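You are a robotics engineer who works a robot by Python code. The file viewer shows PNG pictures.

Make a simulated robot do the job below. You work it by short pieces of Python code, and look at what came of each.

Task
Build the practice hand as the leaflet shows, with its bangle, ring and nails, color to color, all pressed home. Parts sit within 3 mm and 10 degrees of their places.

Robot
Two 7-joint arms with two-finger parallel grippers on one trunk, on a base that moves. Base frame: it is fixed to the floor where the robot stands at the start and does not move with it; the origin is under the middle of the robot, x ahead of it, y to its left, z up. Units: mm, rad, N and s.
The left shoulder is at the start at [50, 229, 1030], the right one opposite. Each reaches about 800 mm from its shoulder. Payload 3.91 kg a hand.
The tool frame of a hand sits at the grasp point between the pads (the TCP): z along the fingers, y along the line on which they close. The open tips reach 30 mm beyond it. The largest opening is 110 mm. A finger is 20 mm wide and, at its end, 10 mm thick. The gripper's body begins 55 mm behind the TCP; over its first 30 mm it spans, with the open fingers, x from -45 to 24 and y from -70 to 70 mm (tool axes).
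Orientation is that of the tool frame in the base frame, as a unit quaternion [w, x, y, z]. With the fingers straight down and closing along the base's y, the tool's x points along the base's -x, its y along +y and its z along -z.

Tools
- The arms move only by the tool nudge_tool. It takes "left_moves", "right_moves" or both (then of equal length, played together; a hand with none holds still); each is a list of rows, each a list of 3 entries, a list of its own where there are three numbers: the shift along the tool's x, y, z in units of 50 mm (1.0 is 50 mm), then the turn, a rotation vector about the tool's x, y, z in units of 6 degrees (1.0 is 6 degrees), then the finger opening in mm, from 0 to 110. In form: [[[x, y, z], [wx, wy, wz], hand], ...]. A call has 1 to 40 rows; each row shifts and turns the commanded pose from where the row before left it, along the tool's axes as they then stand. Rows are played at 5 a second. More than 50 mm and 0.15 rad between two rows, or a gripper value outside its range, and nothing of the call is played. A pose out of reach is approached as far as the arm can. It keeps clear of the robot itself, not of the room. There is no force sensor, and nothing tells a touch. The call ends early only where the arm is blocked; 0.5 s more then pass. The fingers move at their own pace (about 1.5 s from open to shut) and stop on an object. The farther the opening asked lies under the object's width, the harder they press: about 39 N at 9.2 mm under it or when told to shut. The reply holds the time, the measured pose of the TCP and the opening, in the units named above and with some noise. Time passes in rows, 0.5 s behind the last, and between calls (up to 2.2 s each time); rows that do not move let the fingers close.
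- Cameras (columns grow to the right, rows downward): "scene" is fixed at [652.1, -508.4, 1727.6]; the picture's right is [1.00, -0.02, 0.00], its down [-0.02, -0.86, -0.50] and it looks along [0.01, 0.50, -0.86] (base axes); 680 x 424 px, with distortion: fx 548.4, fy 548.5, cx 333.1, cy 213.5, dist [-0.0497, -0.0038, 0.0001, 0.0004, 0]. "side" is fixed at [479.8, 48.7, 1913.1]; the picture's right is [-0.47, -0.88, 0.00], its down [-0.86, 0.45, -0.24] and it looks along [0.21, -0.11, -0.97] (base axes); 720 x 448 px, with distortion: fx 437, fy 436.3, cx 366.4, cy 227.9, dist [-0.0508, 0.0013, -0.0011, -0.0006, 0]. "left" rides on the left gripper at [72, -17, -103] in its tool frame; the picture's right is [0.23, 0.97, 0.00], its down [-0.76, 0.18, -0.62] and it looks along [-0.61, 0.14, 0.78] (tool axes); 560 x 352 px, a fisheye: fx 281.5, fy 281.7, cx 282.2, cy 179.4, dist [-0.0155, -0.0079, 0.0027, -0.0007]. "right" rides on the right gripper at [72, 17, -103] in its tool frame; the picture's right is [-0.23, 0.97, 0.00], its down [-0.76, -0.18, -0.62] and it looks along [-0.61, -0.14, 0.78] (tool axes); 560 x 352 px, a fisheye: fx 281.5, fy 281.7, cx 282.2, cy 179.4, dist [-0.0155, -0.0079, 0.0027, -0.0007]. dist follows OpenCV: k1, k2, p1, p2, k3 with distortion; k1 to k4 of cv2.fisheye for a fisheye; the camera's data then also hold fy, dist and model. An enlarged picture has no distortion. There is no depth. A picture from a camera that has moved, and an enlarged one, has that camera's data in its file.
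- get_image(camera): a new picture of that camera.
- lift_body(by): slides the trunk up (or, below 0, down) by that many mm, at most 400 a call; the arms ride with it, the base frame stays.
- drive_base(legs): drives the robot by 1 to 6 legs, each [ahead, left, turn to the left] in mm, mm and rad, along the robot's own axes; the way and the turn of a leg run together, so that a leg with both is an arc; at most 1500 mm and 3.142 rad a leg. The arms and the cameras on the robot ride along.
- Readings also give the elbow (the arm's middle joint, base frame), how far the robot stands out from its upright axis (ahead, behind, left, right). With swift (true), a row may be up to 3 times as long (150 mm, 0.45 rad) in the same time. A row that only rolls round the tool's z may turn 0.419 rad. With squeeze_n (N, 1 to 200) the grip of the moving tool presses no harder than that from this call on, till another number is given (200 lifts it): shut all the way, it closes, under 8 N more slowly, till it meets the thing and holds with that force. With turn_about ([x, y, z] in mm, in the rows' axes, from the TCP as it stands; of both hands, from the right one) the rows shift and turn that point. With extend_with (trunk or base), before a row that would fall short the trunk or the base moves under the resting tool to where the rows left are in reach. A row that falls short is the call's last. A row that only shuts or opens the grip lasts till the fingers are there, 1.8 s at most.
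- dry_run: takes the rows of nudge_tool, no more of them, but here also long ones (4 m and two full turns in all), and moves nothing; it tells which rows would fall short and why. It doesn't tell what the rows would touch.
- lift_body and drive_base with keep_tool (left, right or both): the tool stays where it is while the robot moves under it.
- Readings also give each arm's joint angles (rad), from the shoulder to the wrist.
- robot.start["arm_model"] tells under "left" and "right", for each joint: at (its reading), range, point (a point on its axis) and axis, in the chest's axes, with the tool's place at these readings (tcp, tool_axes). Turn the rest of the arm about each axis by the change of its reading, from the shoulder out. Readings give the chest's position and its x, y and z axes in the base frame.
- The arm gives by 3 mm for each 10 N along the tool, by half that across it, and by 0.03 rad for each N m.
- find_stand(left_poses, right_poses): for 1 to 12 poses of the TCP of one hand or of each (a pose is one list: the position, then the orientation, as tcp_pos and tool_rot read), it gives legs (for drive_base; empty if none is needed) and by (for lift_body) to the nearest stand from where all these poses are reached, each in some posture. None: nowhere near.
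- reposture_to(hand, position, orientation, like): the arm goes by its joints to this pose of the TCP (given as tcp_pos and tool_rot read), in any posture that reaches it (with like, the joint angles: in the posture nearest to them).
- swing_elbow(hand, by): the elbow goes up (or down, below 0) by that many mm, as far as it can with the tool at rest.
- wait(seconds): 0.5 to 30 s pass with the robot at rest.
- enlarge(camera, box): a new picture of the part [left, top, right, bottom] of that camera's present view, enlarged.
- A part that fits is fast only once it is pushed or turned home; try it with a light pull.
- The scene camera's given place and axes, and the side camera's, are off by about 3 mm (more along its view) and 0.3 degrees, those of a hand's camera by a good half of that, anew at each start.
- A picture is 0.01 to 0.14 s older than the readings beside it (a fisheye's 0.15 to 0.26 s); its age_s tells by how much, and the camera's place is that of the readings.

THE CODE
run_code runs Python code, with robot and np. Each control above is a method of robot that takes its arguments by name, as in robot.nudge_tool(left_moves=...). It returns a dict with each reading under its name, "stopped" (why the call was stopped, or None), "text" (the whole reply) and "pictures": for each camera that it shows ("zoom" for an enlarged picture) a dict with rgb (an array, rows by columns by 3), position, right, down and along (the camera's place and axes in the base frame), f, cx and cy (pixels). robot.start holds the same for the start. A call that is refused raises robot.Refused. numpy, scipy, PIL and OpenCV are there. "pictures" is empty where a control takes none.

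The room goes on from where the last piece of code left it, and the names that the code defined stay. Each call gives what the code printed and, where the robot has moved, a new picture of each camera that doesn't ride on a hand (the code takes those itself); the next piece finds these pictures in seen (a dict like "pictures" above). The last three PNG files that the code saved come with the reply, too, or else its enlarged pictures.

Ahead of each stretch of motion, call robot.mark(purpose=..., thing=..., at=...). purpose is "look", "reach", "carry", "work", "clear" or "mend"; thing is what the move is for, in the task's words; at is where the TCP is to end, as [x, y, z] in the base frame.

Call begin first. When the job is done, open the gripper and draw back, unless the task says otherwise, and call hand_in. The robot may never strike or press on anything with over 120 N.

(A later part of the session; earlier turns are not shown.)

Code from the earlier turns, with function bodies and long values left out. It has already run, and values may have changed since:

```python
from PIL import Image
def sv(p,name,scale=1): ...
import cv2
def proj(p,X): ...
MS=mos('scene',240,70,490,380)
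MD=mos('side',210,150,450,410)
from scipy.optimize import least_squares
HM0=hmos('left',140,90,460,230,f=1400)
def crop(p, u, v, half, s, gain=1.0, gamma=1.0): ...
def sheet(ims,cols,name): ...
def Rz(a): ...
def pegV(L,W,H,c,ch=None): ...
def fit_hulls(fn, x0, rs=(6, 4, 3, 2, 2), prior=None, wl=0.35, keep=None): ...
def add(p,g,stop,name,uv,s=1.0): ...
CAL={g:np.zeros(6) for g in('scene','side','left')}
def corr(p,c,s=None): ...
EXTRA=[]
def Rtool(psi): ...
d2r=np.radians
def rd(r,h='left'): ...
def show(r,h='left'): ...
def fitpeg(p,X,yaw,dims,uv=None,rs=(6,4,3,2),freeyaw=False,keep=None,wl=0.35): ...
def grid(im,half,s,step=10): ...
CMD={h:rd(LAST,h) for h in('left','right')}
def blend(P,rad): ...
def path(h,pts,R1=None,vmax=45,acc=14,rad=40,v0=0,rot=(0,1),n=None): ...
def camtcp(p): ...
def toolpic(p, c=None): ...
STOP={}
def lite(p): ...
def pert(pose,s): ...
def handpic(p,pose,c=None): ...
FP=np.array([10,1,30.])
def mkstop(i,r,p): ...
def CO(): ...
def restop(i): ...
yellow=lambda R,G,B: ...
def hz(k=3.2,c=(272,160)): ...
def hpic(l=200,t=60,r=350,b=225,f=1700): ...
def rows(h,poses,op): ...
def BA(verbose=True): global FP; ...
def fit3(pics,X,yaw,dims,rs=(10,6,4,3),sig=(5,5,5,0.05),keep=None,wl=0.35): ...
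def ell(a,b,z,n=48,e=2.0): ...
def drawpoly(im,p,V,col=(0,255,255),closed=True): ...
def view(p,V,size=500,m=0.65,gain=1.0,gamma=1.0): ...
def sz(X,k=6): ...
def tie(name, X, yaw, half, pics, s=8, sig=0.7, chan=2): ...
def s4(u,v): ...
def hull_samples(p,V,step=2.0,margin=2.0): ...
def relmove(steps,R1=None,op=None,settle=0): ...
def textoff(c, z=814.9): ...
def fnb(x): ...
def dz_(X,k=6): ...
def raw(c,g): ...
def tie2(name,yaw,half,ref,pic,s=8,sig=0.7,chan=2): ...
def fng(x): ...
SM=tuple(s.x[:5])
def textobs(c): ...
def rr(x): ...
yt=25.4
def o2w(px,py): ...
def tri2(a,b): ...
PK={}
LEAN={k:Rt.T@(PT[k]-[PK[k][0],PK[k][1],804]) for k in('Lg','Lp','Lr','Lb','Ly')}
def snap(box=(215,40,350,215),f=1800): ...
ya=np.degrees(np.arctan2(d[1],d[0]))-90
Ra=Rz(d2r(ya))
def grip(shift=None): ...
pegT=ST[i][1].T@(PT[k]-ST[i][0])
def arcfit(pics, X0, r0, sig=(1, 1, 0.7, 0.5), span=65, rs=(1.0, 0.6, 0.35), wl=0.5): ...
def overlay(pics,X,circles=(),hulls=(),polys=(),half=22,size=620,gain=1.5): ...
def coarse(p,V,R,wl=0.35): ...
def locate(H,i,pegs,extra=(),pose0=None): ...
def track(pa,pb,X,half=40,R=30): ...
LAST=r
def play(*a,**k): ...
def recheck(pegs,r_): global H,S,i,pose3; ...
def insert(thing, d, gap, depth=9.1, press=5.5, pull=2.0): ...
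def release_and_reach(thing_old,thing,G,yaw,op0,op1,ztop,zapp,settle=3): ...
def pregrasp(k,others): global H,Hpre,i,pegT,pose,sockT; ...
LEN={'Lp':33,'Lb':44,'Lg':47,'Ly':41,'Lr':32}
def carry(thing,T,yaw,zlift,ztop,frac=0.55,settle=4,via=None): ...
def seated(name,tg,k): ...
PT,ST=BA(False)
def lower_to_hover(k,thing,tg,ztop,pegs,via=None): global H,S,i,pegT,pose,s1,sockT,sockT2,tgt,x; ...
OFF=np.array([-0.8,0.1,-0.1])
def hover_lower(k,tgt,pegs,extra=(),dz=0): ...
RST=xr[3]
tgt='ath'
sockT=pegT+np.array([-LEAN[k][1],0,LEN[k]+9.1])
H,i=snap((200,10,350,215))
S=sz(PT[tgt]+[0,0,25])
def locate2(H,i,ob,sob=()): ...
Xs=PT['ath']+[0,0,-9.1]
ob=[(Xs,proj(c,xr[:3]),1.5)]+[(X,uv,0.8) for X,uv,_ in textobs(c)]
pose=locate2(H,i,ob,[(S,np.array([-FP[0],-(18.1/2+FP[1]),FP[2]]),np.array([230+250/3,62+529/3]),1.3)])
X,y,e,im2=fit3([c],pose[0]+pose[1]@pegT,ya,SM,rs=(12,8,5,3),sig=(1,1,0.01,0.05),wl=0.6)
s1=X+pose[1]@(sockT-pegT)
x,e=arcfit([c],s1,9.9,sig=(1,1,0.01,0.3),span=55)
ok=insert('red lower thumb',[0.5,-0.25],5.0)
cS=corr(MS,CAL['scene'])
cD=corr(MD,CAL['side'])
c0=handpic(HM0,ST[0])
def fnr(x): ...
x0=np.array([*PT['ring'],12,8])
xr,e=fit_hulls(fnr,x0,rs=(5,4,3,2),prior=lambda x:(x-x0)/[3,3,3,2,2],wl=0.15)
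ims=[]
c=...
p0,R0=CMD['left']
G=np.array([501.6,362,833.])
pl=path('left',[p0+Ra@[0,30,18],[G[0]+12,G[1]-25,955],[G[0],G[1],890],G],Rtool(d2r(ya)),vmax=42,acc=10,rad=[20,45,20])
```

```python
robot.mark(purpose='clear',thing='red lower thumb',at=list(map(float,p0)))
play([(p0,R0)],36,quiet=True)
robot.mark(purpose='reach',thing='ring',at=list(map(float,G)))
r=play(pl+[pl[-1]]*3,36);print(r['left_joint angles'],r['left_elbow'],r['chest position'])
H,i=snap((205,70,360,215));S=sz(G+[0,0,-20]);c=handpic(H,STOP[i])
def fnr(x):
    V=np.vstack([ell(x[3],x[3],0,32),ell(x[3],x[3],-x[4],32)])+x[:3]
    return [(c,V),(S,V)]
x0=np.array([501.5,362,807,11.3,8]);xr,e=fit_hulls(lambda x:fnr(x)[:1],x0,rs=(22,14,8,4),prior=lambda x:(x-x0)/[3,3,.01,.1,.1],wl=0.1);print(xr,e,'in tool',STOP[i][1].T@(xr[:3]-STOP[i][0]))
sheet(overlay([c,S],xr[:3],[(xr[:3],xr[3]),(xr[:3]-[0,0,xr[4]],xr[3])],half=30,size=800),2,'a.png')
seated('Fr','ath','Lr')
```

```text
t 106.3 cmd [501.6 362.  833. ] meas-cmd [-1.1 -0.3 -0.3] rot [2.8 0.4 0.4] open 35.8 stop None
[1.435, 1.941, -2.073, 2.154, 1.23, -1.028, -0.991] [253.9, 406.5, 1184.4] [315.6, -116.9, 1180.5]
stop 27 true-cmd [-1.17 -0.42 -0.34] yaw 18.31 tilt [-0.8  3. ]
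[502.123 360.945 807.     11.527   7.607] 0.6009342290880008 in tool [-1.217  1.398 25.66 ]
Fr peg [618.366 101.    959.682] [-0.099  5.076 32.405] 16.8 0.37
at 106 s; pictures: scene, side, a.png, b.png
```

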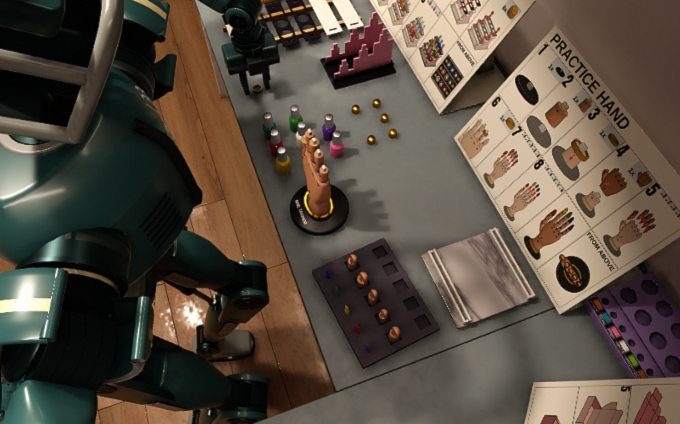

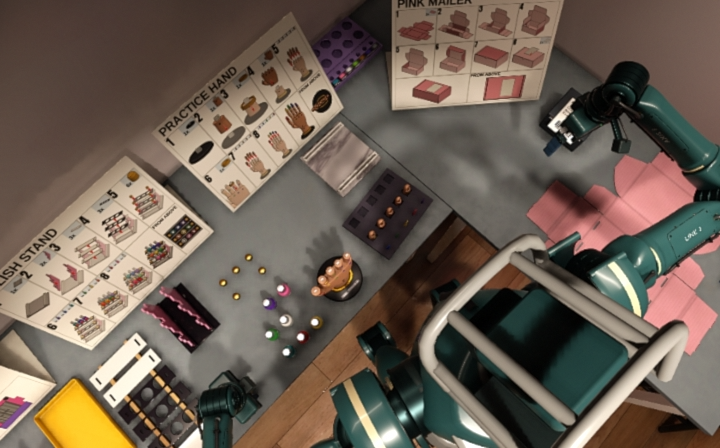

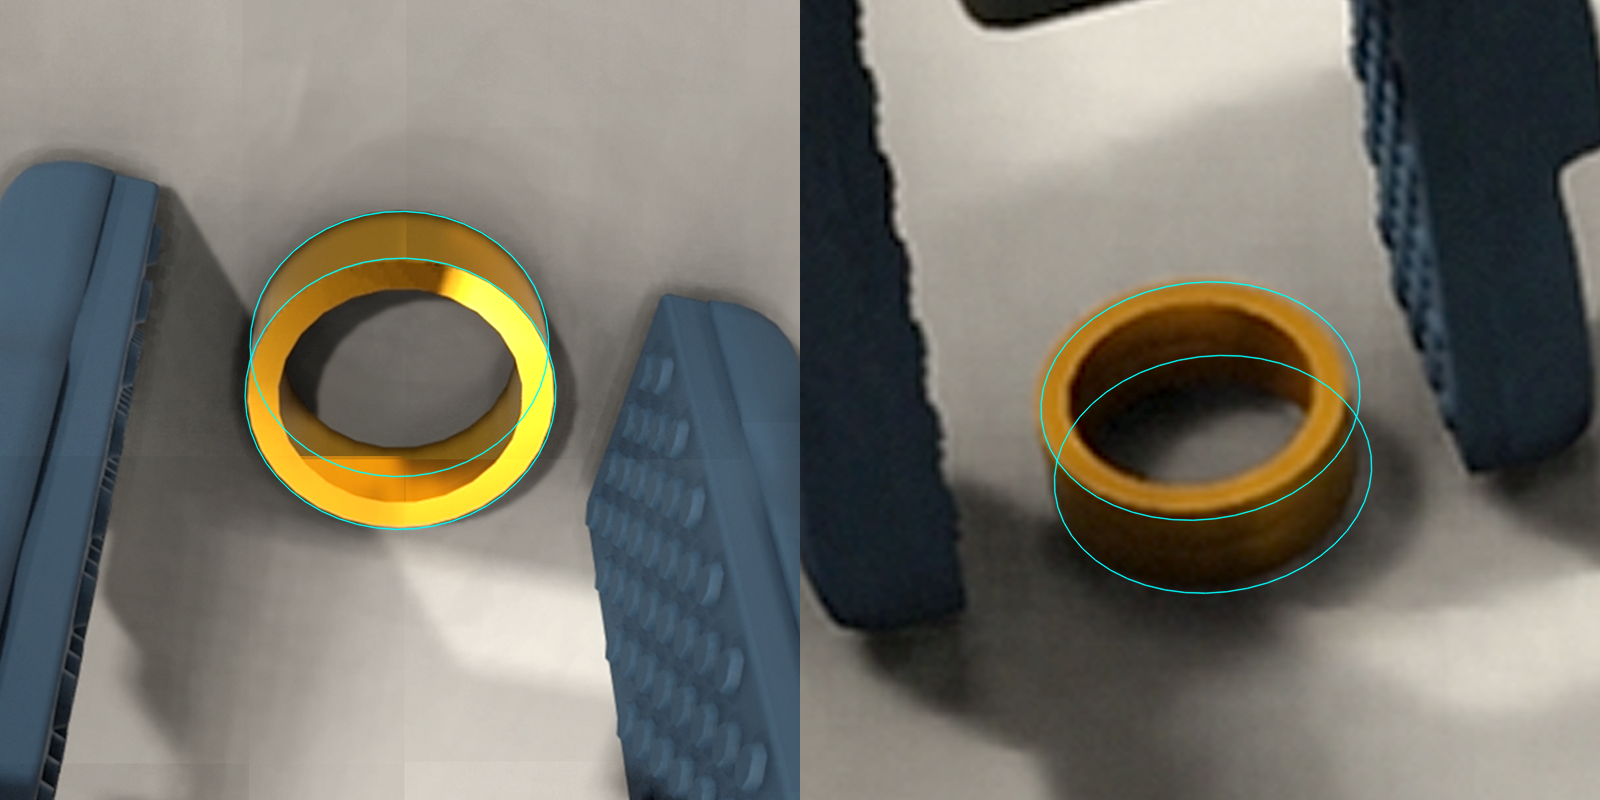

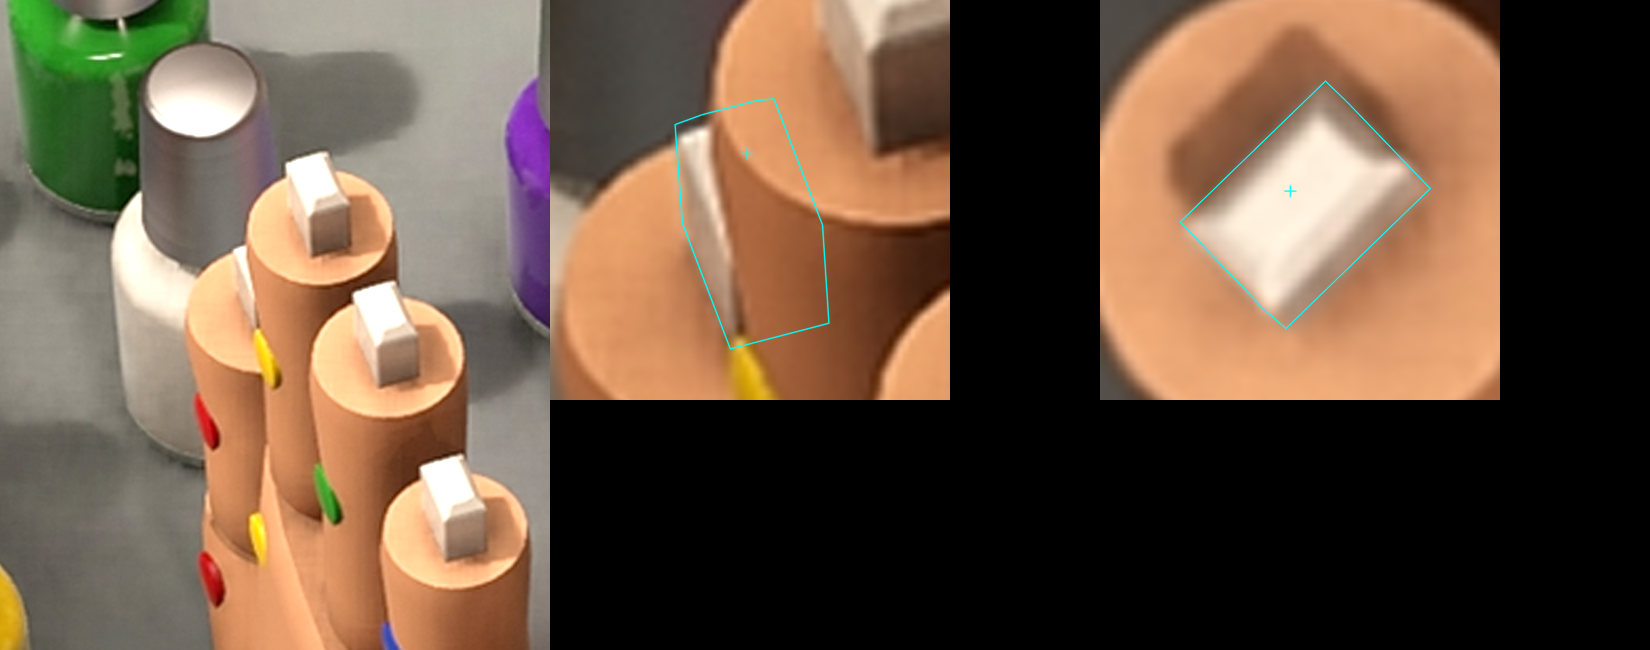

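```python
sc=S['f']/np.linalg.norm(np.array(S['position'])-xr[:3]);u0=proj(S,xr[:3]);k_=400/(30*sc)
def a2s(u,v): return u0+(np.array([u-800,v])-400)/k_
sob=[(S,np.array([-FP[0],-(35.8/2+FP[1]),FP[2]]),a2s(966,609),1.0),(S,np.array([-FP[0],(35.8/2+FP[1]),FP[2]]),a2s(1469,473),1.0)]
pose=locate2(H,i,[],sob);c=handpic(H,pose)
x0=np.array([*xr[:3],11.4,8]);xr2,e=fit_hulls(fnr,x0,rs=(12,8,4,3),prior=lambda x:(x-x0)/[3,3,3,.3,.3],wl=0.1);print(xr2,e,'in tool',pose[1].T@(xr2[:3]-pose[0]),'tips over table',pose[0][2]-FP[2]-(xr2[2]-xr2[4]))
sheet(overlay([c,S],xr2[:3],[(xr2[:3],xr2[3]),(xr2[:3],9.0),(xr2[:3]-[0,0,xr2[4]],xr2[3])],half=20,size=600),2,'a.png')
# radius of the blue finger's top, and all five top pegs
Sx=sz(PT['Fb']);Dx=dz_(PT['Fb'])
RT={}
for n in('Fp','Fb','Fg','Fy','Fr'):
    xx,e=arcfit([Dx],PT[n]-[0,0,9.1],8.5 if n!='Fr' else 10,sig=(1,1,.01,1),span=180,wl=0.6);RT[n]=xx[3];print(n,PT[n],xx[:3]-PT[n],xx[3],e)
```

```text
hand fix [-0.14 -0.65 -0.4  -0.16 -0.02  0.06] res [ 0.2 -0.8 -0.  -0.1]
[501.699 360.721 807.467  11.453   7.516] 0.48890311905519973 in tool [-0.713  1.264 24.793] tips over table 2.5283927900412664
Traceback (most recent call last):
  File "code71", line 8, in <module>
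    Sx=sz(PT['Fb']);Dx=dz_(PT['Fb'])
          ~~^^^^^^
KeyError: 'Fb'
at 106 s; pictures: a.png
```

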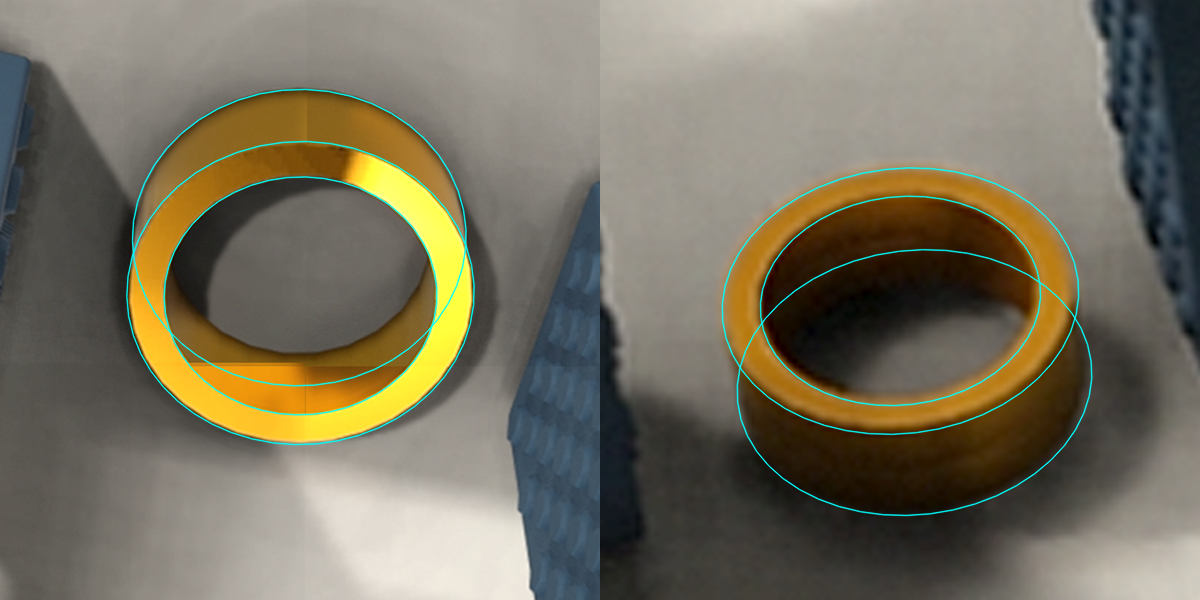

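```python
FK_={'Fp':('alit','Lp'),'Fb':('aring','Lb'),'Fg':('amid','Lg'),'Fy':('aix','Ly'),'Fr':('ath','Lr')}
Sx=sz(PT['amid']+[0,0,35]);Dx=dz_(PT['amid']+[0,0,35]);RT={};ims=[]
for n,(a_,k) in FK_.items():
    X=PT[a_]+Ra@[0,LEAN[k][1],LEN[k]];PT[n]=X
    for cc,g in((Sx,'scene'),(Dx,'side')):
        if n=='Fr' and g=='scene': continue
        uv,_,e,im=fitpeg(cc,X,ya,SM,rs=(4,3,2));ims.append(im);add(raw(cc,g),g,None,n,uv,0.5)
EXTRA.append(lambda P,x:np.array([P[n][2]-P[a_][2]-LEN[k] for n,(a_,k) in FK_.items()])/0.2)
PT,ST=BA(False);AC=(PT['amid']+PT['aring'])/2
Dx=corr(raw(Dx,'side'),CAL['side'])
for n in FK_:
    xx,e=arcfit([Dx],PT[n]-[0,0,9.1],{'Fp':7.5,'Fr':9.8}.get(n,8.4),sig=(1,1,.01,1),span=180,wl=0.6,rs=(0.8,0.5));RT[n]=xx[3];print(n,PT[n],Ra.T@(PT[n]-AC),xx[:3]-PT[n],round(xx[3],2),round(e,2))
sheet(ims,5,'a.png');
```

```text
Fp [649.538   6.312 998.296] [ -0.03  -36.391  33.009] [-0.088  0.061 -9.1  ] 7.47 0.22
Fb [ 641.502   30.57  1009.323] [ -0.083 -10.837  44.036] [ 0.132  0.115 -9.1  ] 8.09 0.08
Fg [ 634.266   52.466 1012.345] [-0.112 12.223 47.058] [ 0.17   0.128 -9.1  ] 8.6 0.08
Fy [ 626.63    75.762 1006.263] [-0.086 36.739 40.976] [ 0.087  0.154 -9.1  ] 8.5 0.09
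Fr [618.528 100.917 959.265] [ 0.08  63.166 -6.022] [-0.108  0.07  -9.1  ] 9.79 0.24
at 106 s; pictures: a.png
```

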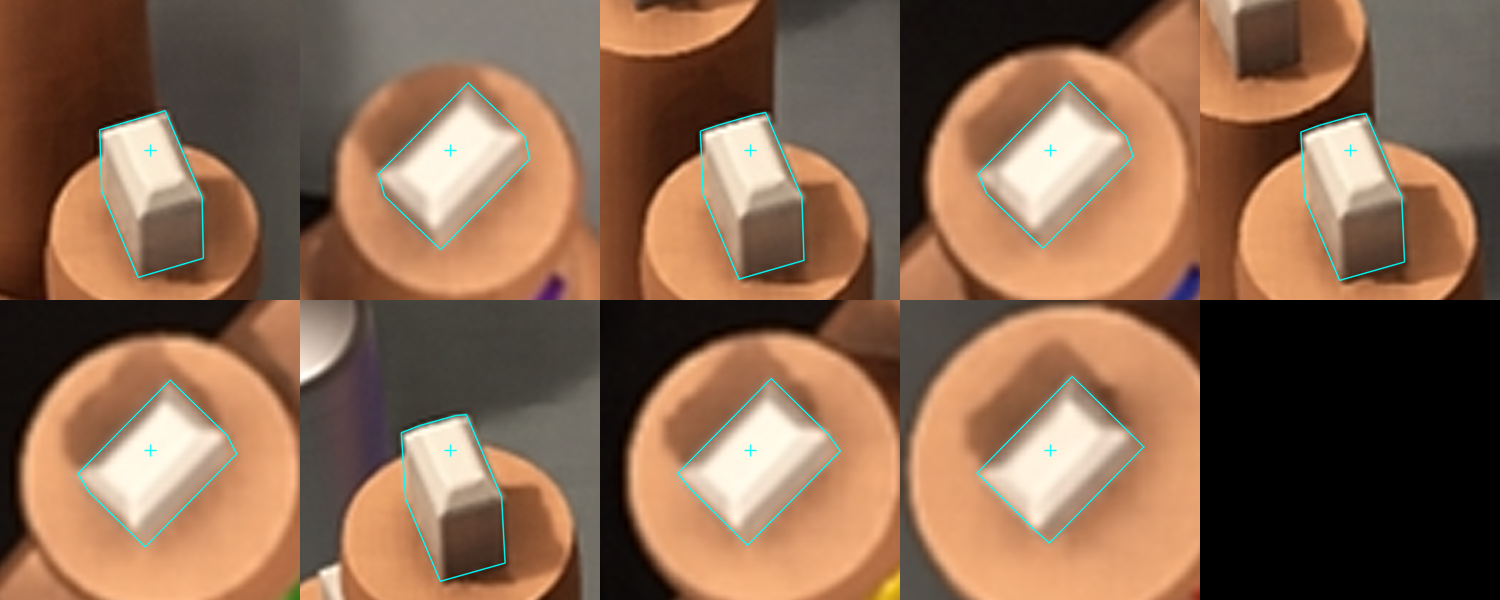

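```python
sh=pose[1]@[-0.7,1.25,0.8];g=CMD['left'][0]+sh
robot.mark(purpose='reach',thing='ring',at=list(map(float,g)));grip(sh)
T=np.array([PT['Fb'][0],PT['Fb'][1],1035.5])-OFF
p0=CMD['left'][0];a=np.array([p0[0],p0[1],925]);top=np.array([T[0],T[1],1060]);mid=a+(top-a)*[.55,.55,1]
pl=path('left',[a,mid,top,T],Rtool(d2r(ya)),vmax=42,acc=9,rad=[35,60,10]);print(' '.join(str(np.round(p).astype(int).tolist()) for p,R in pl))
d=robot.dry_run(left_moves=rows('left',pl,0));print(d['text'])
if 'short' not in d['text']:
    robot.mark(purpose='carry',thing='ring',at=list(map(float,T)));r=play(pl+[pl[-1]]*4,0);print(r['left_joint angles'],r['left_elbow'])
    H,i=snap((215,10,350,215));S=sz(PT['Fb']);sv(H,'a.png');sv(crop(S,340,212,(110,150),3,gain=1.3,gamma=0.8),'b.png')
```

```text
t 107.4 cmd [503.01 361.73 832.2 ] meas-cmd [-1.81 -1.43  0.4 ] rot [2.3 3.2 0.4] open 20.9 stop None
[503, 362, 837] [503, 362, 851] [503, 362, 873] [503, 361, 904] [511, 344, 937] [523, 313, 961] [536, 282, 984] [549, 251, 1007] [562, 220, 1030] [577, 187, 1048] [592, 151, 1058] [608, 113, 1060] [623, 77, 1060] [634, 49, 1060] [642, 31, 1054] [642, 30, 1041] [642, 30, 1036]
every row is in reach
t 111.7 cmd [ 642.3    30.47 1035.6 ] meas-cmd [-1.6  -0.37 -0.8 ] rot [2.3 3.2 0.4] open 20.9 stop None
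[1.658, 0.766, -1.491, 2.25, 1.71, -1.644, 0.202] [585.0, 322.6, 1199.3]
stop 28 true-cmd [-1.22  0.21 -0.66] yaw 18.26 tilt [-2.6  2.8]
at 112 s; pictures: scene, side, a.png, b.png
```

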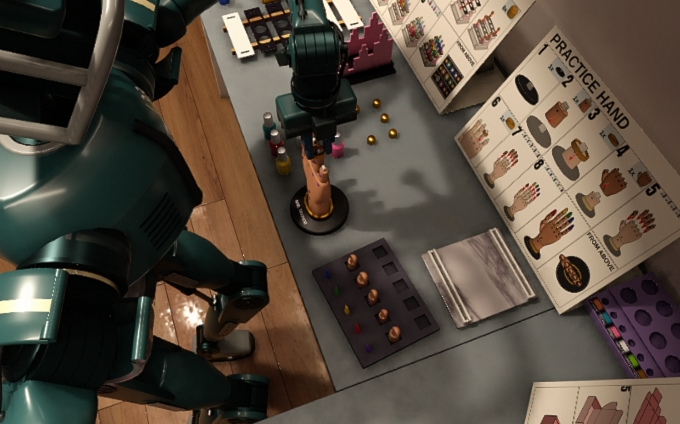

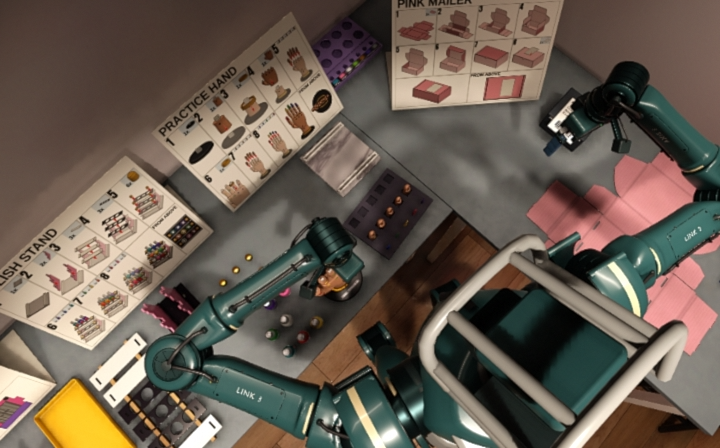

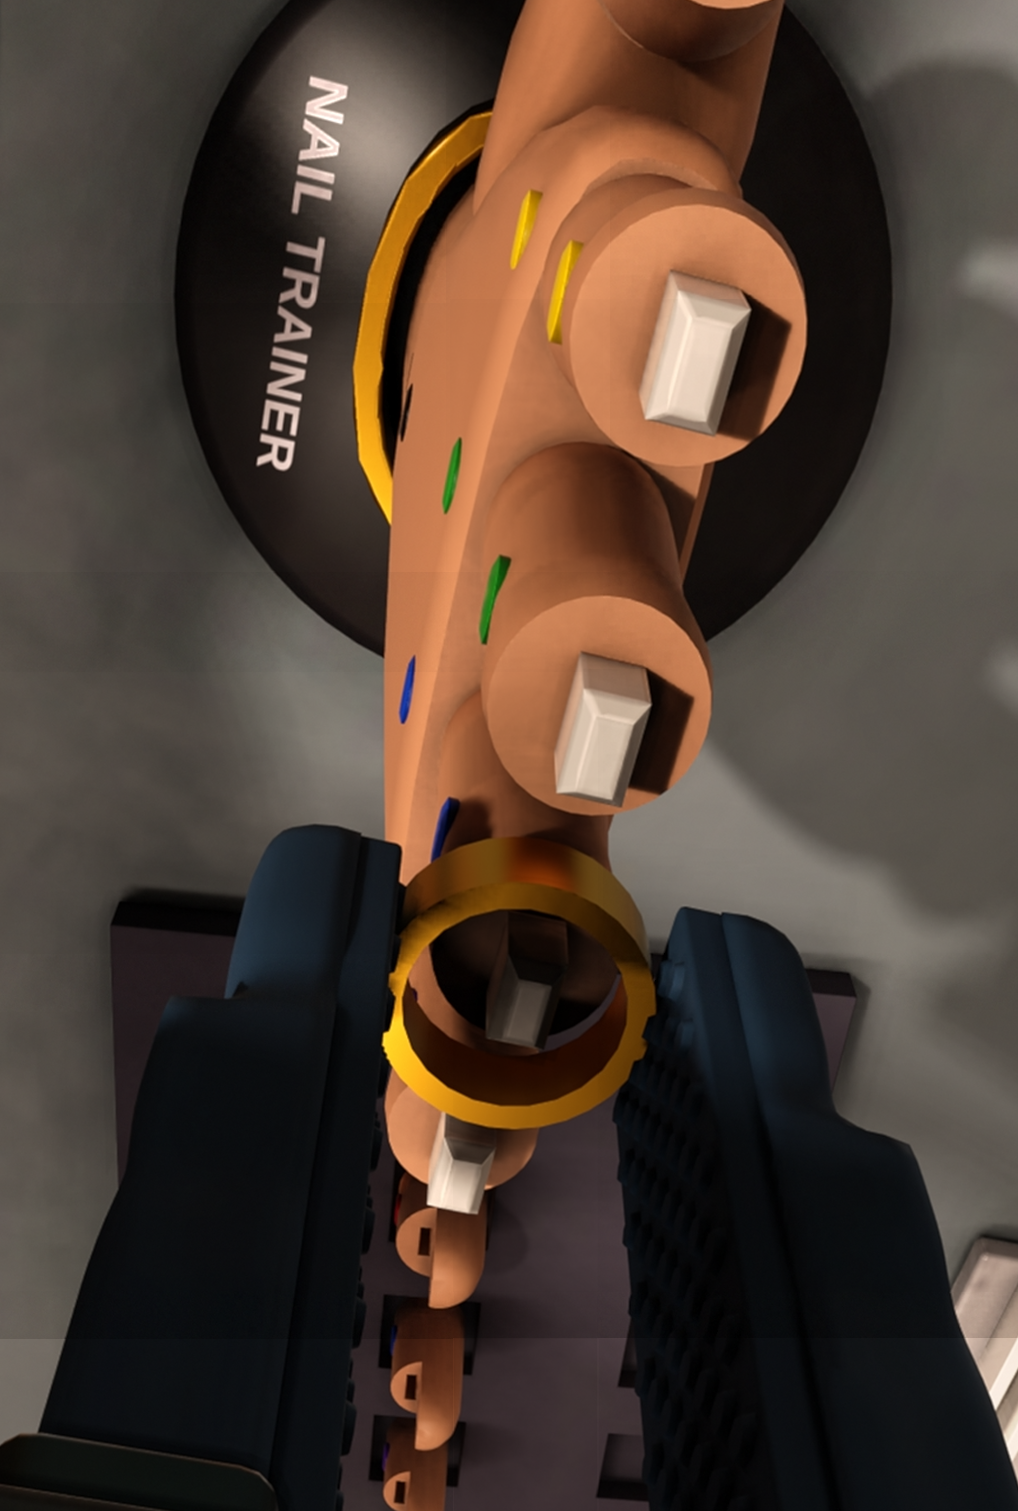

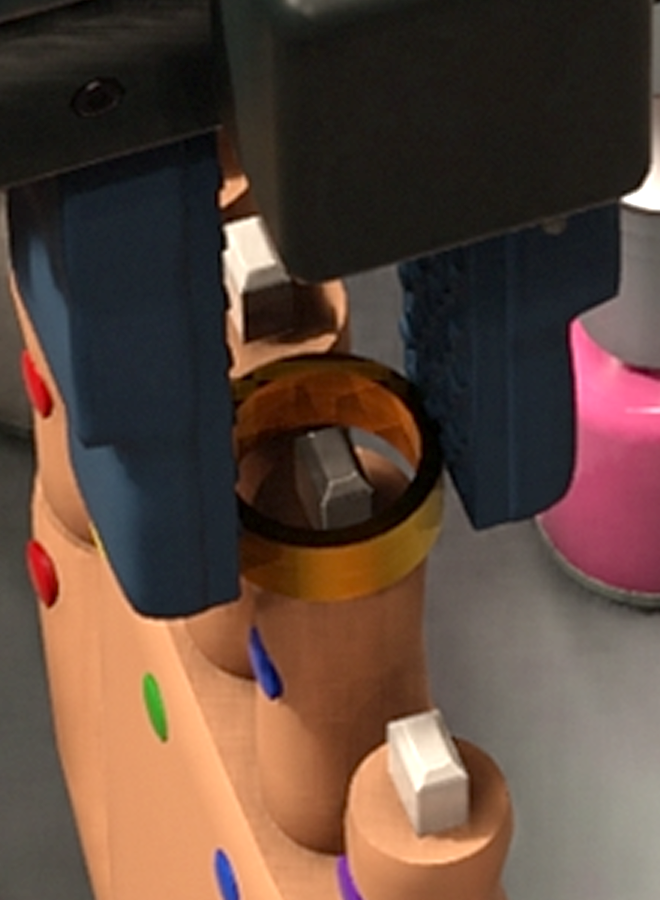

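```python
pose,ims=locate(H,i,['Fg','Fy'],[(X,uv,0.8) for X,uv,_ in textobs(handpic(H,STOP[i]))]);c=handpic(H,pose)
x0=np.array([*(pose[0]+pose[1]@[0,0,24.8]),11.45,7.6])
xr3,e=fit_hulls(fnr,x0,rs=(10,6,4,3),prior=lambda x:(x-x0)/[3,3,1.5,.1,.1],wl=0.3,keep=lambda j,X,uv:(np.abs((X-x0[:3])@Ra[:,0])<9)*1.0);print(xr3,e,'in tool',pose[1].T@(xr3[:3]-pose[0]),'to go',PT['Fb']-xr3[:3],'true-cmd',pose[0]-CMD['left'][0])
sheet(overlay([c,S],xr3[:3],[(xr3[:3],xr3[3]),(xr3[:3],9.0),(xr3[:3]-[0,0,xr3[4]],xr3[3])],[pegV(*SM)@Ra.T+PT['Fb']],half=18,size=700),2,'a.png');
```

```text
hand fix [-0.48 -0.41 -0.35 -0.55 -1.56  0.94] res [ 0.   0.1  0.2  0.   0.1 -0.3 -0.3  0.2]
[ 640.497   30.297 1009.824   11.239    8.411] 0.6457438811052701 in tool [-0.003 -0.081 24.771] to go [ 1.004  0.273 -0.501] true-cmd [-1.702 -0.199 -1.004]
at 112 s; pictures: a.png
```

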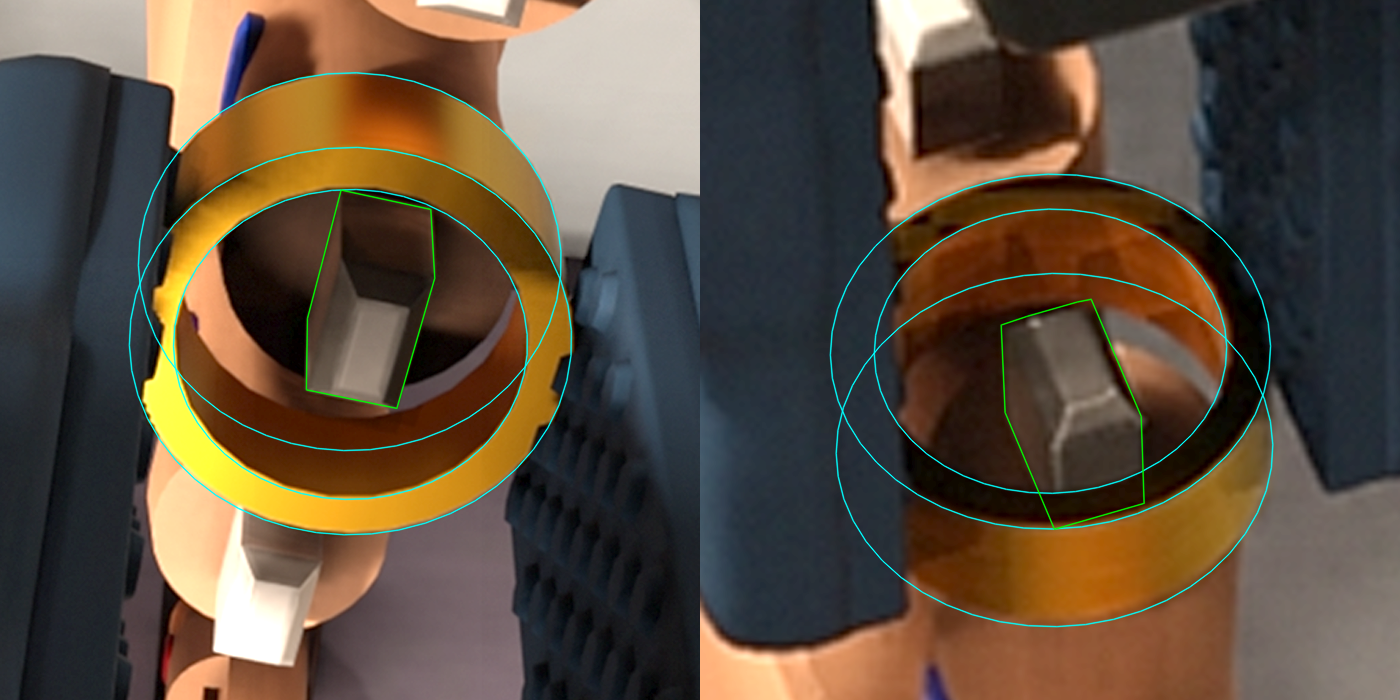

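```python
d=np.array([0.95,0.27,0]);z0=rd(LAST)[0][2];e0=z0-CMD['left'][0][2]
robot.mark(purpose='carry',thing='ring',at=[641.5,30.6,989.2])
r=relmove([d,d+[0,0,-.5],d+[0,0,-1.5],d+[0,0,-3],d+[0,0,-5],d+[0,0,-7]]);lag=rd(r)[0][2]-CMD['left'][0][2]-e0;print('lag',lag)
if lag<2.6:
    r=relmove([[0,0,-z] for z in(3,8,14,20,26,31,35,38,40.5,42.5)],settle=1);print('above expected seat',rd(r)[0][2]-(z0-45.3))
H,i=snap((215,60,350,215));S=sz(PT['aring']);sheet([cv2.resize(H['rgb'],None,fx=.8,fy=.8),crop(S,340,212,(110,150),3,gain=1.3,gamma=0.8)['rgb']],2,'a.png');
```

```text
t 113.4 cmd [ 643.25   30.74 1028.6 ] meas-cmd [0.35 0.36 0.6 ] rot [2.3 3.2 0.4] open 20.8 stop None
lag 1.400000000000091
t 115.7 cmd [643.25  30.74 986.1 ] meas-cmd [ 0.15 -0.04  2.9 ] rot [2.8 0.4 3.1] open 20.6 stop None
above expected seat -0.5
stop 29 true-cmd [0.05 0.39 2.68] yaw 18.39 tilt [-0.1  3.2]
at 116 s; pictures: scene, side, a.png
```

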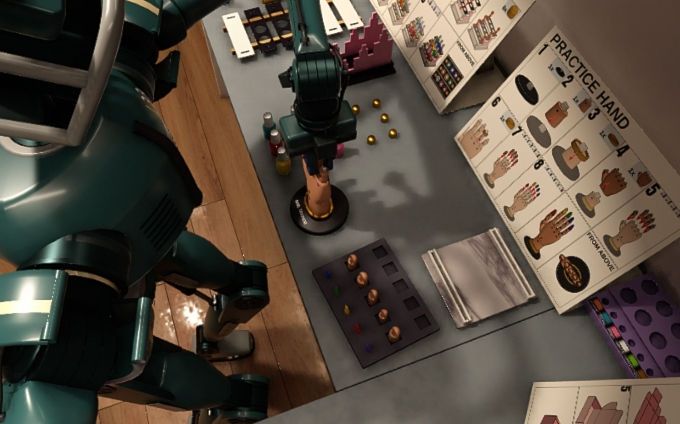

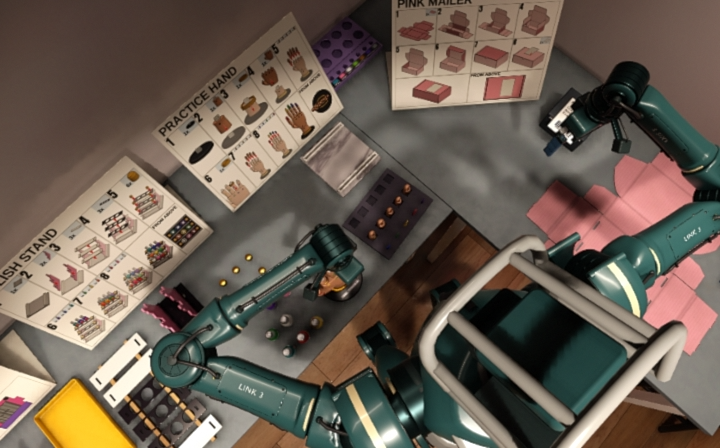

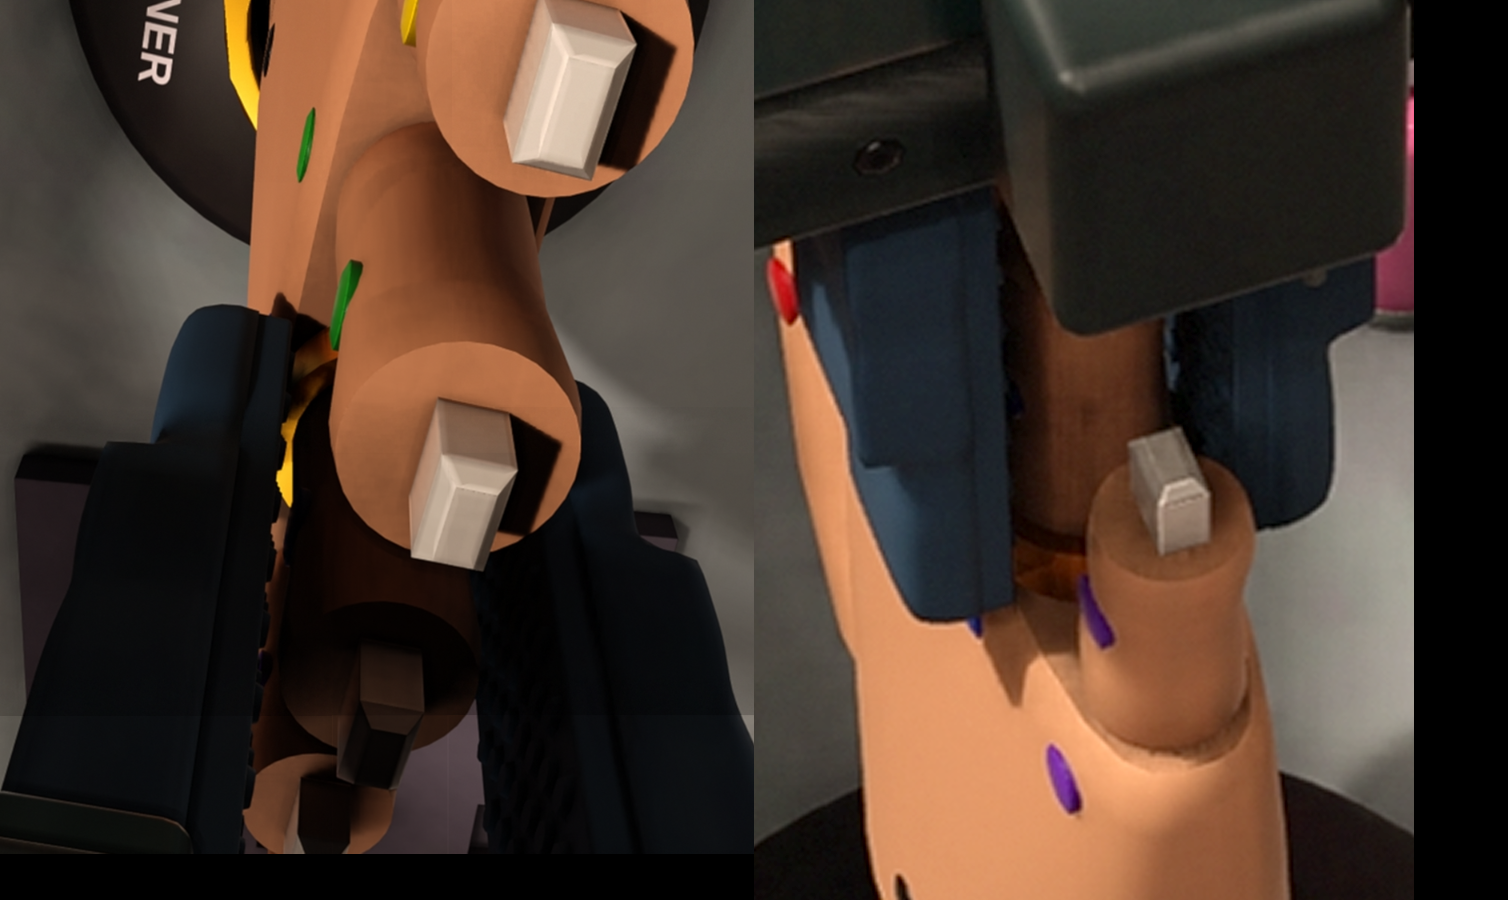

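```python
p0,R0=CMD['left']
robot.mark(purpose='clear',thing='ring',at=[641.5,30.6,1079])
q=p0+[-0.6,0,2.4];play([(q,R0),(q,R0)],[0,33])
r=robot.lift_body(by=90);LAST=r;print(rd(r)[0]-(q+[0,0,90]),r['chest position'],r['stopped'])
CMD['left']=(q+[0,0,90],R0);CMD['right']=(CMD['right'][0]+[0,0,90],CMD['right'][1])
G=np.array([PK['Tr'][0],PK['Tr'][1],843.])
robot.mark(purpose='reach',thing='red fingertip',at=list(map(float,G)))
top=CMD['left'][0];app=np.array([G[0],G[1],915]);mid=top+(app-top)*[.5,.5,.15]
pl=path('left',[mid,app,G],Rtool(d2r(yt)),vmax=42,acc=10,rad=[50,25],rot=(0.1,0.7));print(' '.join(str(np.round(p).astype(int).tolist()) for p,R in pl))
r=play(pl+[pl[-1]]*3,33);print(r['left_elbow'],r['chest position'])
H,i=snap((150,10,350,225));Image.fromarray(np.clip(255*(H['rgb']/255.*1.4)**0.75,0,255).astype(np.uint8)).save('a.png')
S=sz(PT['aring']+[0,0,10]);D=dz_(PT['aring']);sheet([crop(S,340,212,(130,150),3,gain=1.3,gamma=0.8)['rgb'],crop(D,360,224,(130,130),3.4,gain=1.3,gamma=0.8)['rgb']],2,'b.png');
```

```text
t 116.4 cmd [642.65  30.74 988.5 ] meas-cmd [0.75 0.06 0.4 ] rot [2.8 0.4 3.1] open 32.5 stop None
[ 0.148  0.16  -0.8  ] [317.7, -116.2, 1269.6] None
[645, 26, 1077] [651, 13, 1073] [661, -7, 1066] [674, -34, 1051] [686, -60, 1023] [695, -79, 989] [704, -97, 955] [712, -114, 920] [714, -119, 887] [714, -119, 863] [714, -119, 849] [714, -119, 843]
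t 121.1 cmd [ 714.31 -118.56  843.  ] meas-cmd [-3.11  1.16 -1.3 ] rot [ 2.3 -3.8  1.4] open 32.5 stop None
[637.7, 151.7, 1140.9] [316.0, -115.9, 1271.1]
stop 30 true-cmd [-2.51  0.65 -0.92] yaw 25.39 tilt [3.  1.9]
at 121 s; pictures: scene, side, a.png, b.png
```

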